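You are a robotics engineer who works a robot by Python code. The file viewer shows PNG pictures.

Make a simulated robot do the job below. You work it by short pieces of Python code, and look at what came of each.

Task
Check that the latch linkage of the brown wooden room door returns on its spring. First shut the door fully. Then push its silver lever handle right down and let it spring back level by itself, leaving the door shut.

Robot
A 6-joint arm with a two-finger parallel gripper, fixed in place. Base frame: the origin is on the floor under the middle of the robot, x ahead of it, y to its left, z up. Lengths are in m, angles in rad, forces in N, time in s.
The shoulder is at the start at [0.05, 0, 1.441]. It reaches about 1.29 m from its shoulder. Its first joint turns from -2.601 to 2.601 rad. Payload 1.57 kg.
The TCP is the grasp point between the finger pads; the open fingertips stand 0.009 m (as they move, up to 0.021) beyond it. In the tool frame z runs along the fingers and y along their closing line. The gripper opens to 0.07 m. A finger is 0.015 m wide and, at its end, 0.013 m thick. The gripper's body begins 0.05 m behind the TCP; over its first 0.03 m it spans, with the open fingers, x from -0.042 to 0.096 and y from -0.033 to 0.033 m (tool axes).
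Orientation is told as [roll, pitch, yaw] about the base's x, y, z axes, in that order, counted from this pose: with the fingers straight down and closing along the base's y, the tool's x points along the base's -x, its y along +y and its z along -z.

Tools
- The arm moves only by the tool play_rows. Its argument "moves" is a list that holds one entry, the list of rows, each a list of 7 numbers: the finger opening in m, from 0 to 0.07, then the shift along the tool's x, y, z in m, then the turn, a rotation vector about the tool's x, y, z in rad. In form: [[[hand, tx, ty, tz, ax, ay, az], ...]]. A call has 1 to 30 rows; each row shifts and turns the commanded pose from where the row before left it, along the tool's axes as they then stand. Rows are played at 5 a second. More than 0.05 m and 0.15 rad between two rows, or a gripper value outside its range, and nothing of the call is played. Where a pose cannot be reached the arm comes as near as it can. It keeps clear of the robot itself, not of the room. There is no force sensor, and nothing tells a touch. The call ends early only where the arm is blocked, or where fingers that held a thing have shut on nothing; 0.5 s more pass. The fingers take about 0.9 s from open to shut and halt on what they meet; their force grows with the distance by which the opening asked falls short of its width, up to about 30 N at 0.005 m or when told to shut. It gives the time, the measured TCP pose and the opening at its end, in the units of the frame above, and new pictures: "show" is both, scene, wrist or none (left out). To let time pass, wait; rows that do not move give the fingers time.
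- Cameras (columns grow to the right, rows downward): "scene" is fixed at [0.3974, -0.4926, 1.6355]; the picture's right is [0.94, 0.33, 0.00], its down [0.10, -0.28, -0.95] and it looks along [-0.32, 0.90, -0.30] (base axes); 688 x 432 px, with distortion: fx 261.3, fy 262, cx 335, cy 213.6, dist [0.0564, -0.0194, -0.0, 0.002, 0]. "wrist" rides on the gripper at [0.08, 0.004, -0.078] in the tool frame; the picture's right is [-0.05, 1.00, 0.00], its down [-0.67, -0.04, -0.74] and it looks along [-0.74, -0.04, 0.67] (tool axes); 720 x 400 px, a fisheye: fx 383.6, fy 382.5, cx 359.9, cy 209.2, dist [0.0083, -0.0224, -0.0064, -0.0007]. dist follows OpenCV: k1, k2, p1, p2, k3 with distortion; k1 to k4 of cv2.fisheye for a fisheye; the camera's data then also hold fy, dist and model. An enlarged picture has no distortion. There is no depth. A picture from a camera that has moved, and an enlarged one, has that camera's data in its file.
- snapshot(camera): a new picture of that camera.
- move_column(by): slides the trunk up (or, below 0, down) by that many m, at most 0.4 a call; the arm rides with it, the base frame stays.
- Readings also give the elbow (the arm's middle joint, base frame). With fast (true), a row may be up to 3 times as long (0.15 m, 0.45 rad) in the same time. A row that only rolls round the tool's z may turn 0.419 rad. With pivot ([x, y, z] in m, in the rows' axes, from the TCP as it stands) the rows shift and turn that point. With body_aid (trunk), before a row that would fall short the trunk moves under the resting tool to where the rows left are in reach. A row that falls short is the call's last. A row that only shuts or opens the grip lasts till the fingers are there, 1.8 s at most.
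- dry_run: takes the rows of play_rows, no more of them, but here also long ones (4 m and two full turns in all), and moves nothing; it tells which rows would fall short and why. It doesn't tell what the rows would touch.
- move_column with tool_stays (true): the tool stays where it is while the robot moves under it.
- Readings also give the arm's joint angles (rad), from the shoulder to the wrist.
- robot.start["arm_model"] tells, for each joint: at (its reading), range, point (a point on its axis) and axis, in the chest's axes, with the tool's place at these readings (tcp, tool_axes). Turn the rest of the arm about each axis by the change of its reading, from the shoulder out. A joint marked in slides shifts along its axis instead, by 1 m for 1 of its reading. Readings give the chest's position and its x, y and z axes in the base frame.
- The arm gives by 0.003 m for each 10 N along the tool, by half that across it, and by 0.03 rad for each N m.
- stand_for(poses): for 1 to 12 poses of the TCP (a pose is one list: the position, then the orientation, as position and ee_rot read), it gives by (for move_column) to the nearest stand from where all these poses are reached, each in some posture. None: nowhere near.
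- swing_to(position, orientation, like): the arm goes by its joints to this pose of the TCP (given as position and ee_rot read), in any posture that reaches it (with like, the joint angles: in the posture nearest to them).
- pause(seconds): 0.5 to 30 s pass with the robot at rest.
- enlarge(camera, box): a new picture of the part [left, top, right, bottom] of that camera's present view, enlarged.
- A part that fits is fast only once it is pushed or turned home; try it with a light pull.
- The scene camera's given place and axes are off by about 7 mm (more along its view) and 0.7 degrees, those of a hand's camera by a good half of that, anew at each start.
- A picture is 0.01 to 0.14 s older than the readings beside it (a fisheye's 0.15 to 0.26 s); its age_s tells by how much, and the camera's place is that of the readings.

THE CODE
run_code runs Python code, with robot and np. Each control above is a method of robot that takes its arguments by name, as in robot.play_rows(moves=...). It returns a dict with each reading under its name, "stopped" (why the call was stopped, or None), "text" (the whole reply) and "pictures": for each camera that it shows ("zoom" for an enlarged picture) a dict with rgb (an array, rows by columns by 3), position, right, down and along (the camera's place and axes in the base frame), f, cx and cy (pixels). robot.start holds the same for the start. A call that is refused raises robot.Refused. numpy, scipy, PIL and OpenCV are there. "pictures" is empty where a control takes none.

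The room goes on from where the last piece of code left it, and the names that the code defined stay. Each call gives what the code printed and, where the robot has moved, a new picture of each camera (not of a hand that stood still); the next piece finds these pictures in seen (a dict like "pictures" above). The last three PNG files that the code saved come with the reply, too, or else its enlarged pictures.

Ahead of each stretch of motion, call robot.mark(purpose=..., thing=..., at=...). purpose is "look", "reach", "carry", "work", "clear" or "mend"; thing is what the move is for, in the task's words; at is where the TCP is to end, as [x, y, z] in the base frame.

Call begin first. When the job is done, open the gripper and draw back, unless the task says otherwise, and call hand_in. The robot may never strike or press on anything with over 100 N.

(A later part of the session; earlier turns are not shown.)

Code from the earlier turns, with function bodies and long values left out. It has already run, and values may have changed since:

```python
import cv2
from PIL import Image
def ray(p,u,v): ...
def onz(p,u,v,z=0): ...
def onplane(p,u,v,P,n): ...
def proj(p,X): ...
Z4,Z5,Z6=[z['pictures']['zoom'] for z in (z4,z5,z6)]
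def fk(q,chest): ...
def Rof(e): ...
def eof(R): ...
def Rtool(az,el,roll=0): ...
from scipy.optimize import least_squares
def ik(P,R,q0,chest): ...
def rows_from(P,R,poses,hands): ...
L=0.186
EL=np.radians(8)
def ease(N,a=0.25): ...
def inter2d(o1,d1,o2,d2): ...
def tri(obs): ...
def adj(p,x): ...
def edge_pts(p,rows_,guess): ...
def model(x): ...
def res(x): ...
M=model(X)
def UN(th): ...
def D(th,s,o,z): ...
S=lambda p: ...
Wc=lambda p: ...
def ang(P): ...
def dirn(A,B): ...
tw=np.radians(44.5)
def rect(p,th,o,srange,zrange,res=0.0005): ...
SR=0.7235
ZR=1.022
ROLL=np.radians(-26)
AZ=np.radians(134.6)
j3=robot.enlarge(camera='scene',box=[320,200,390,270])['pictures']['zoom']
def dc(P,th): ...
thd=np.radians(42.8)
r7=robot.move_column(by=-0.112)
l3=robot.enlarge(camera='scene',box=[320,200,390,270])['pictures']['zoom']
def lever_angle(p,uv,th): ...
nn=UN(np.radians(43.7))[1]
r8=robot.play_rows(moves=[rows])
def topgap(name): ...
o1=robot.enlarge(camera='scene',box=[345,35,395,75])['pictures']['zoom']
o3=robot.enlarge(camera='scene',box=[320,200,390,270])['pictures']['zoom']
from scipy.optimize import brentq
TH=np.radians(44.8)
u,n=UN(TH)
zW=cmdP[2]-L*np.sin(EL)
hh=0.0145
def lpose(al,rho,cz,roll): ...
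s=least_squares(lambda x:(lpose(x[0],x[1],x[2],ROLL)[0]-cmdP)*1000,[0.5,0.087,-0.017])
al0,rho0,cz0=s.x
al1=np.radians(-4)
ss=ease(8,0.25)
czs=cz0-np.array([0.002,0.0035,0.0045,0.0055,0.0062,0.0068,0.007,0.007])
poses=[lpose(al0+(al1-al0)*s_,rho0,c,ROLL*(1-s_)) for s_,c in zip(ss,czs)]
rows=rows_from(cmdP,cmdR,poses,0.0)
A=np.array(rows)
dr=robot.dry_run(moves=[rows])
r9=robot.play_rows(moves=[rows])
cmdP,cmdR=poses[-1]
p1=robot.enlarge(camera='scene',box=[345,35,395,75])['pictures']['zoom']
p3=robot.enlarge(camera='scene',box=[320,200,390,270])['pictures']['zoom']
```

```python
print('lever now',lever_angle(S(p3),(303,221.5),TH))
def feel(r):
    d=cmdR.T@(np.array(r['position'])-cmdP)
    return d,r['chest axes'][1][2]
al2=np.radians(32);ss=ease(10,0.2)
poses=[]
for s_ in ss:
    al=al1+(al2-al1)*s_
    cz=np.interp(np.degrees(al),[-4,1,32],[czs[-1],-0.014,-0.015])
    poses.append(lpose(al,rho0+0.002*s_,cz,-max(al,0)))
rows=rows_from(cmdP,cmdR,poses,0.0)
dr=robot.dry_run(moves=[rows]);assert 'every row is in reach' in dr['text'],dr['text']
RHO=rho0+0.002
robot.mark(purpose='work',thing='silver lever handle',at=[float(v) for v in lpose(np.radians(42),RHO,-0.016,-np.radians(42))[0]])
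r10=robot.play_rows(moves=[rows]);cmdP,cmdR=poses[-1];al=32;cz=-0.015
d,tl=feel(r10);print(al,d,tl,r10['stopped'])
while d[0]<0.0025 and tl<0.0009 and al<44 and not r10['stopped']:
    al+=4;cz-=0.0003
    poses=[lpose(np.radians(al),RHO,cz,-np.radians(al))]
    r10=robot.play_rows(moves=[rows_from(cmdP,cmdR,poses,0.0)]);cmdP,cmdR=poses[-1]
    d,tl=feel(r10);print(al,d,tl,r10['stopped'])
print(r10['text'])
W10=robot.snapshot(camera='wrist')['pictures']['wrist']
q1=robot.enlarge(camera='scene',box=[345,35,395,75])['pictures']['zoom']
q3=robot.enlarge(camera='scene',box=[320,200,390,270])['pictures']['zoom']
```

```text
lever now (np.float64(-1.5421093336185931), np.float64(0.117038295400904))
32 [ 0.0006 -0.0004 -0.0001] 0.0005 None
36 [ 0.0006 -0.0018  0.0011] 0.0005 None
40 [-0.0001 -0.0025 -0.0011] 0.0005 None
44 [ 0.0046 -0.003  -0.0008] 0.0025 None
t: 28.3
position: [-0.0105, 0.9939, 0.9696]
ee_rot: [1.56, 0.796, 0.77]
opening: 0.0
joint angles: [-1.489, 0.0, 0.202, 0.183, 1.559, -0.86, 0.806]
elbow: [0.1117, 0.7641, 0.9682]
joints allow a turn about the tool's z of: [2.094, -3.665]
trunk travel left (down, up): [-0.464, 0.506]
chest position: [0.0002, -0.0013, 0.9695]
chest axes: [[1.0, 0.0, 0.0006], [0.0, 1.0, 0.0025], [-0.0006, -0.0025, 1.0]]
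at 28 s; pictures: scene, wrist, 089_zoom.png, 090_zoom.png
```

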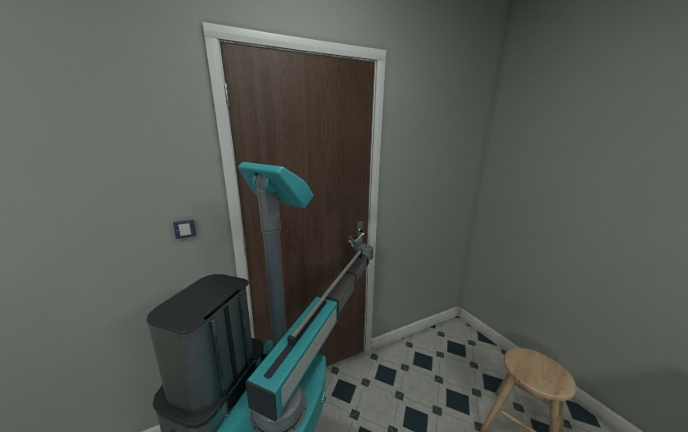

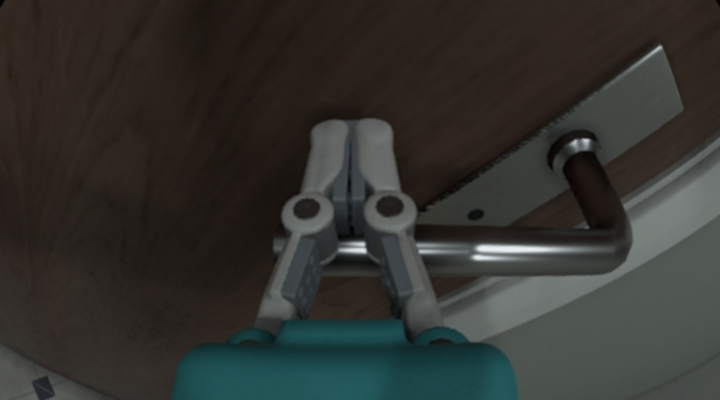

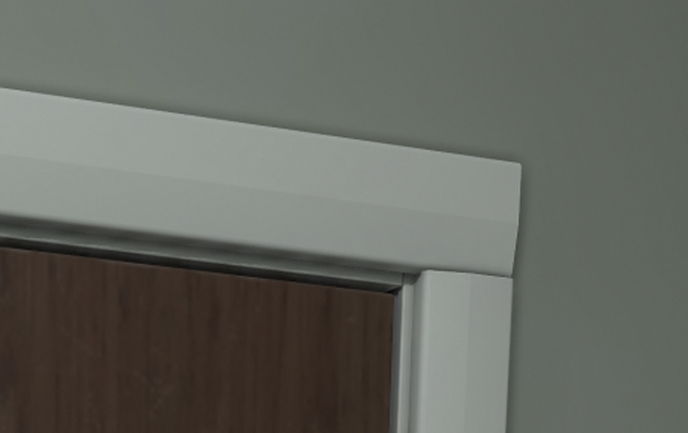

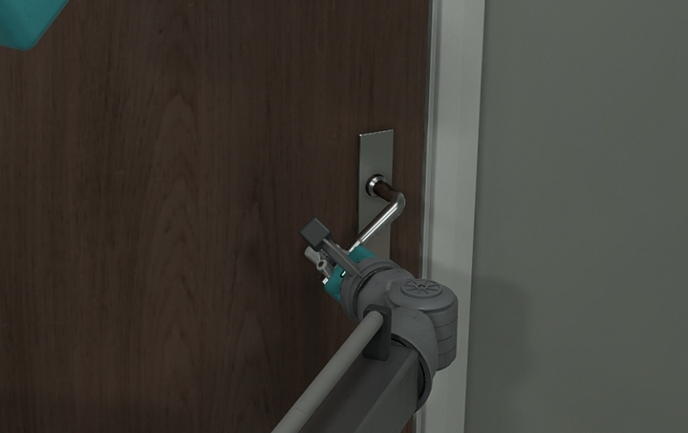

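```python
poses=[]
for a_,rho in [(41,RHO+0.003),(40.5,0.105),(40.7,0.119),(40.7,0.135),(40.5,0.147),(40.5,0.152)]:
    poses.append(lpose(np.radians(a_),rho,cz-0.19*(min(rho,0.147)-RHO),-np.radians(44)))
for p,r in poses: print(dc(p,TH),np.degrees(np.arcsin(r[2,2])).round(1))
rows=rows_from(cmdP,cmdR,poses,0.0)
dr=robot.dry_run(moves=[rows]);assert 'every row is in reach' in dr['text'],dr['text']
robot.mark(purpose='clear',thing='silver lever handle',at=[float(v) for v in poses[-1][0]])
r11=robot.play_rows(moves=[rows]);cmdP,cmdR=poses[-1];print(r11['text'],feel(r11))
topgap('gap11.png')
s1=robot.enlarge(camera='scene',box=[345,35,395,75])['pictures']['zoom'];Image.fromarray(s1['rgb']).save('s1.png')
s3=robot.enlarge(camera='scene',box=[320,200,390,270])['pictures']['zoom'];Image.fromarray(s3['rgb']).save('s3.png')
```

```text
[0.6417 0.0416 0.9701] 0.4
[0.6336 0.0393 0.9637] -1.6
[0.6233 0.0361 0.953 ] -4.9
[0.6112 0.0326 0.9406] -8.8
[0.6017 0.0301 0.9314] -11.6
[0.5979 0.03   0.9276] -12.8
t: 29.7
position: [-0.0504, 0.9731, 0.9264]
ee_rot: [1.255, 0.773, 0.548]
opening: 0.0
joint angles: [-1.539, 0.0, 0.192, 0.173, 1.265, -0.826, 1.011]
elbow: [0.0745, 0.745, 0.9672]
joints allow a turn about the tool's z of: [1.92, -4.014]
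trunk travel left (down, up): [-0.464, 0.506]
chest position: [0.0004, 0.0006, 0.9691]
chest axes: [[1.0, 0.0, 0.0], [0.0, 1.0, 0.0], [0.0, 0.0, 1.0]] (array([-0.0014, -0.    ,  0.0008]), 0.0)
at 30 s; pictures: scene, wrist, gap11.png, s1.png, s3.png
```

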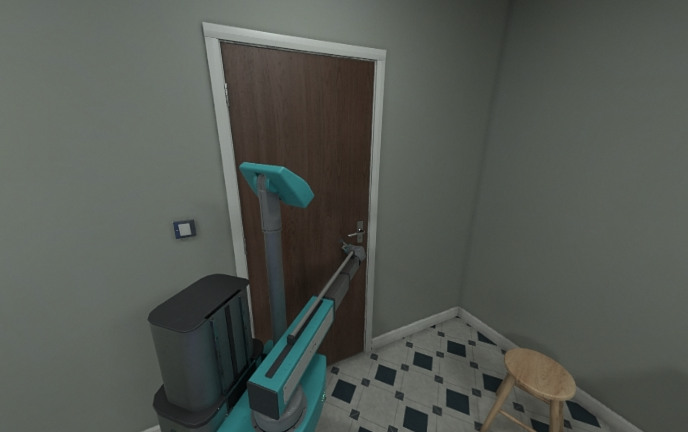

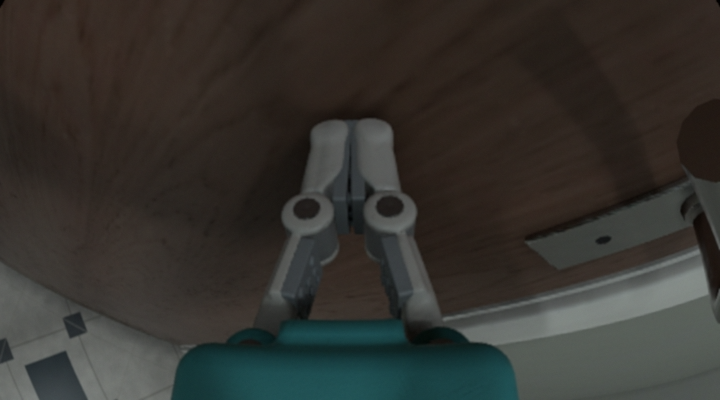

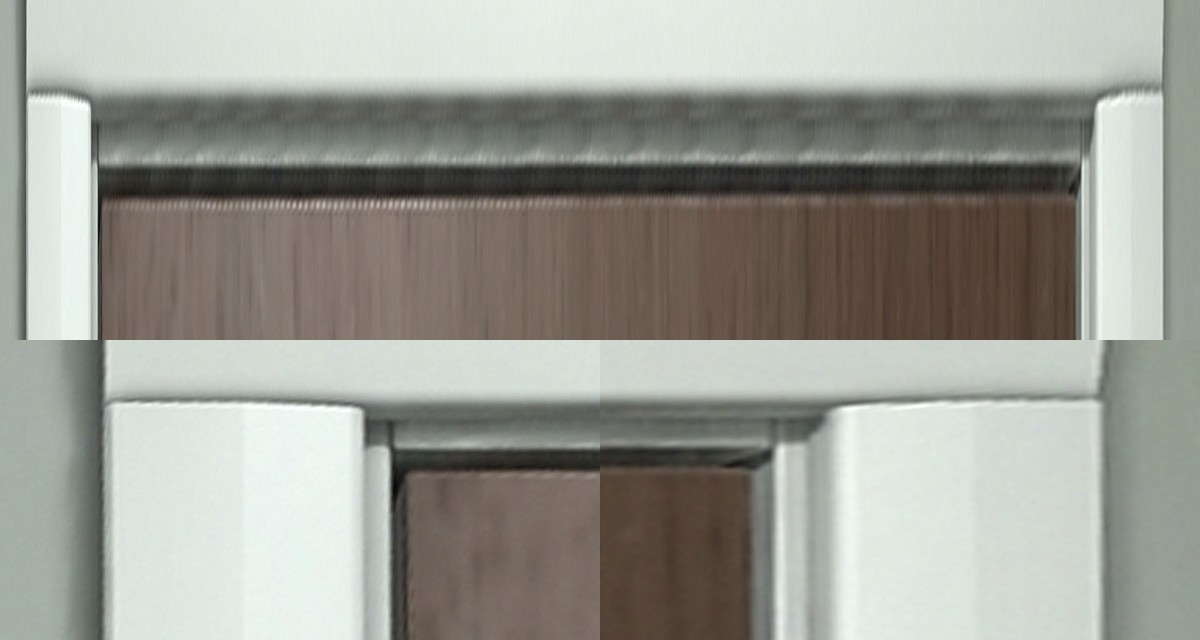

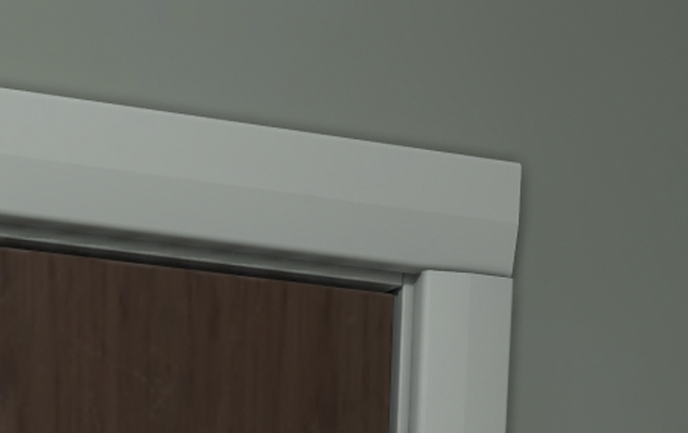

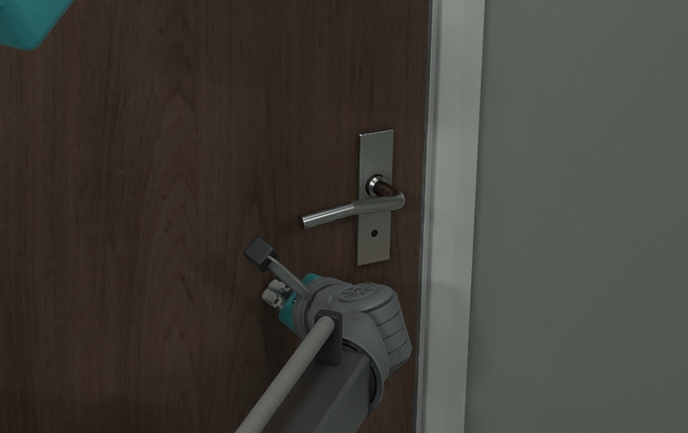

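```python
dirb=n*0.8+np.array([0.05,-1,0])*0.3;dirb/=np.linalg.norm(dirb)
poses=[(cmdP+dirb*0.22*s_,cmdR) for s_ in ease(9,0.25)]
rows=rows_from(cmdP,cmdR,poses,[0,0,0.02,0.04,0.06,0.07,0.07,0.07,0.07])
dr=robot.dry_run(moves=[rows]);assert 'every row is in reach' in dr['text'],dr['text']
robot.mark(purpose='clear',thing='brown wooden room door',at=[float(v) for v in poses[-1][0]])
r12=robot.play_rows(moves=[rows]);cmdP,cmdR=poses[-1];print(r12['text'])
t1=robot.enlarge(camera='scene',box=[345,35,395,75])['pictures']['zoom']
t3=robot.enlarge(camera='scene',box=[320,200,390,270])['pictures']['zoom']
print('lever',lever_angle(S(t3),(303,222.5),TH),'at start',lever_angle(S(Z4),(198,245),M['th']))
```

```text
t: 31.9
position: [0.0725, 0.7893, 0.9266]
ee_rot: [1.255, 0.774, 0.555]
opening: 0.0694
joint angles: [-1.347, 0.0, 0.108, 0.089, 1.306, -1.018, 0.941]
elbow: [0.1778, 0.5643, 0.9676]
joints allow a turn about the tool's z of: [1.92, -3.84]
trunk travel left (down, up): [-0.464, 0.506]
chest position: [0.0003, 0.0006, 0.9691]
chest axes: [[1.0, 0.0, 0.0], [0.0, 1.0, 0.0], [0.0, 0.0, 1.0]]
lever (np.float64(-1.0120968643703012), np.float64(0.11703094037848412)) at start (np.float64(-0.008155507797263262), np.float64(0.114284104631581))
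at 32 s; pictures: scene, wrist, 101_zoom.png, 102_zoom.png
```

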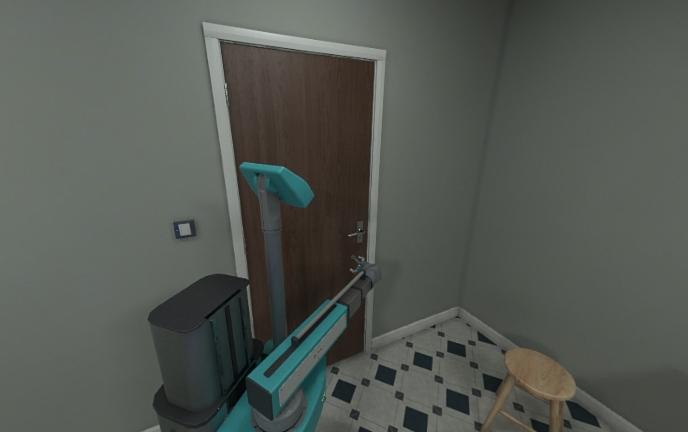

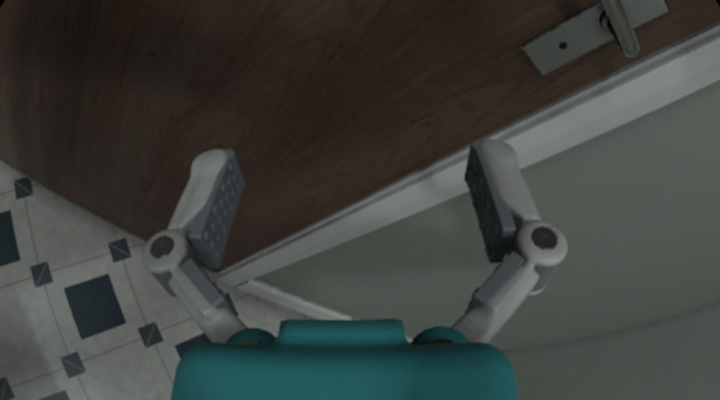

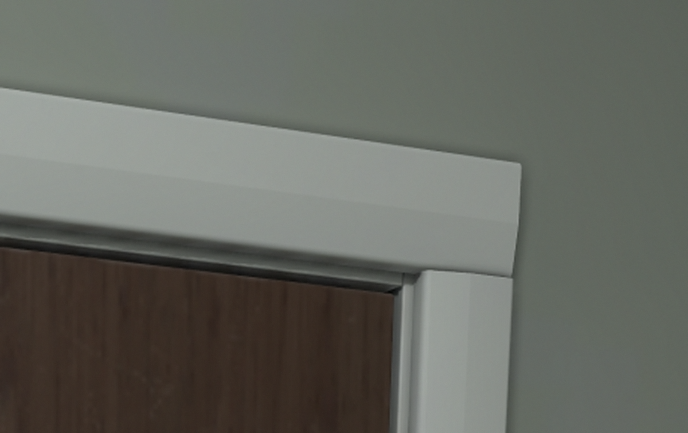

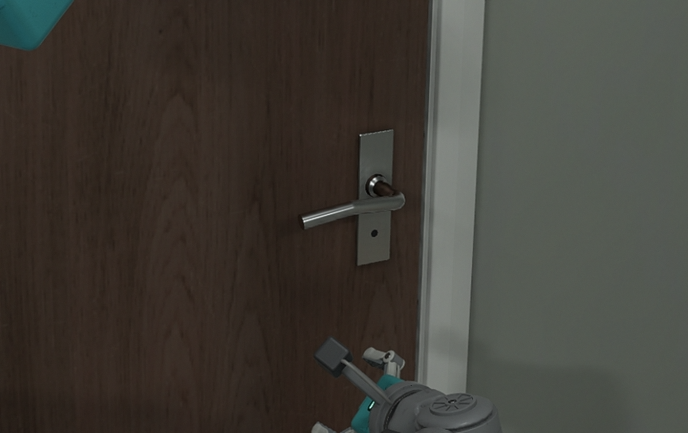

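Request:
hand_in()

```text
Handed in.
```

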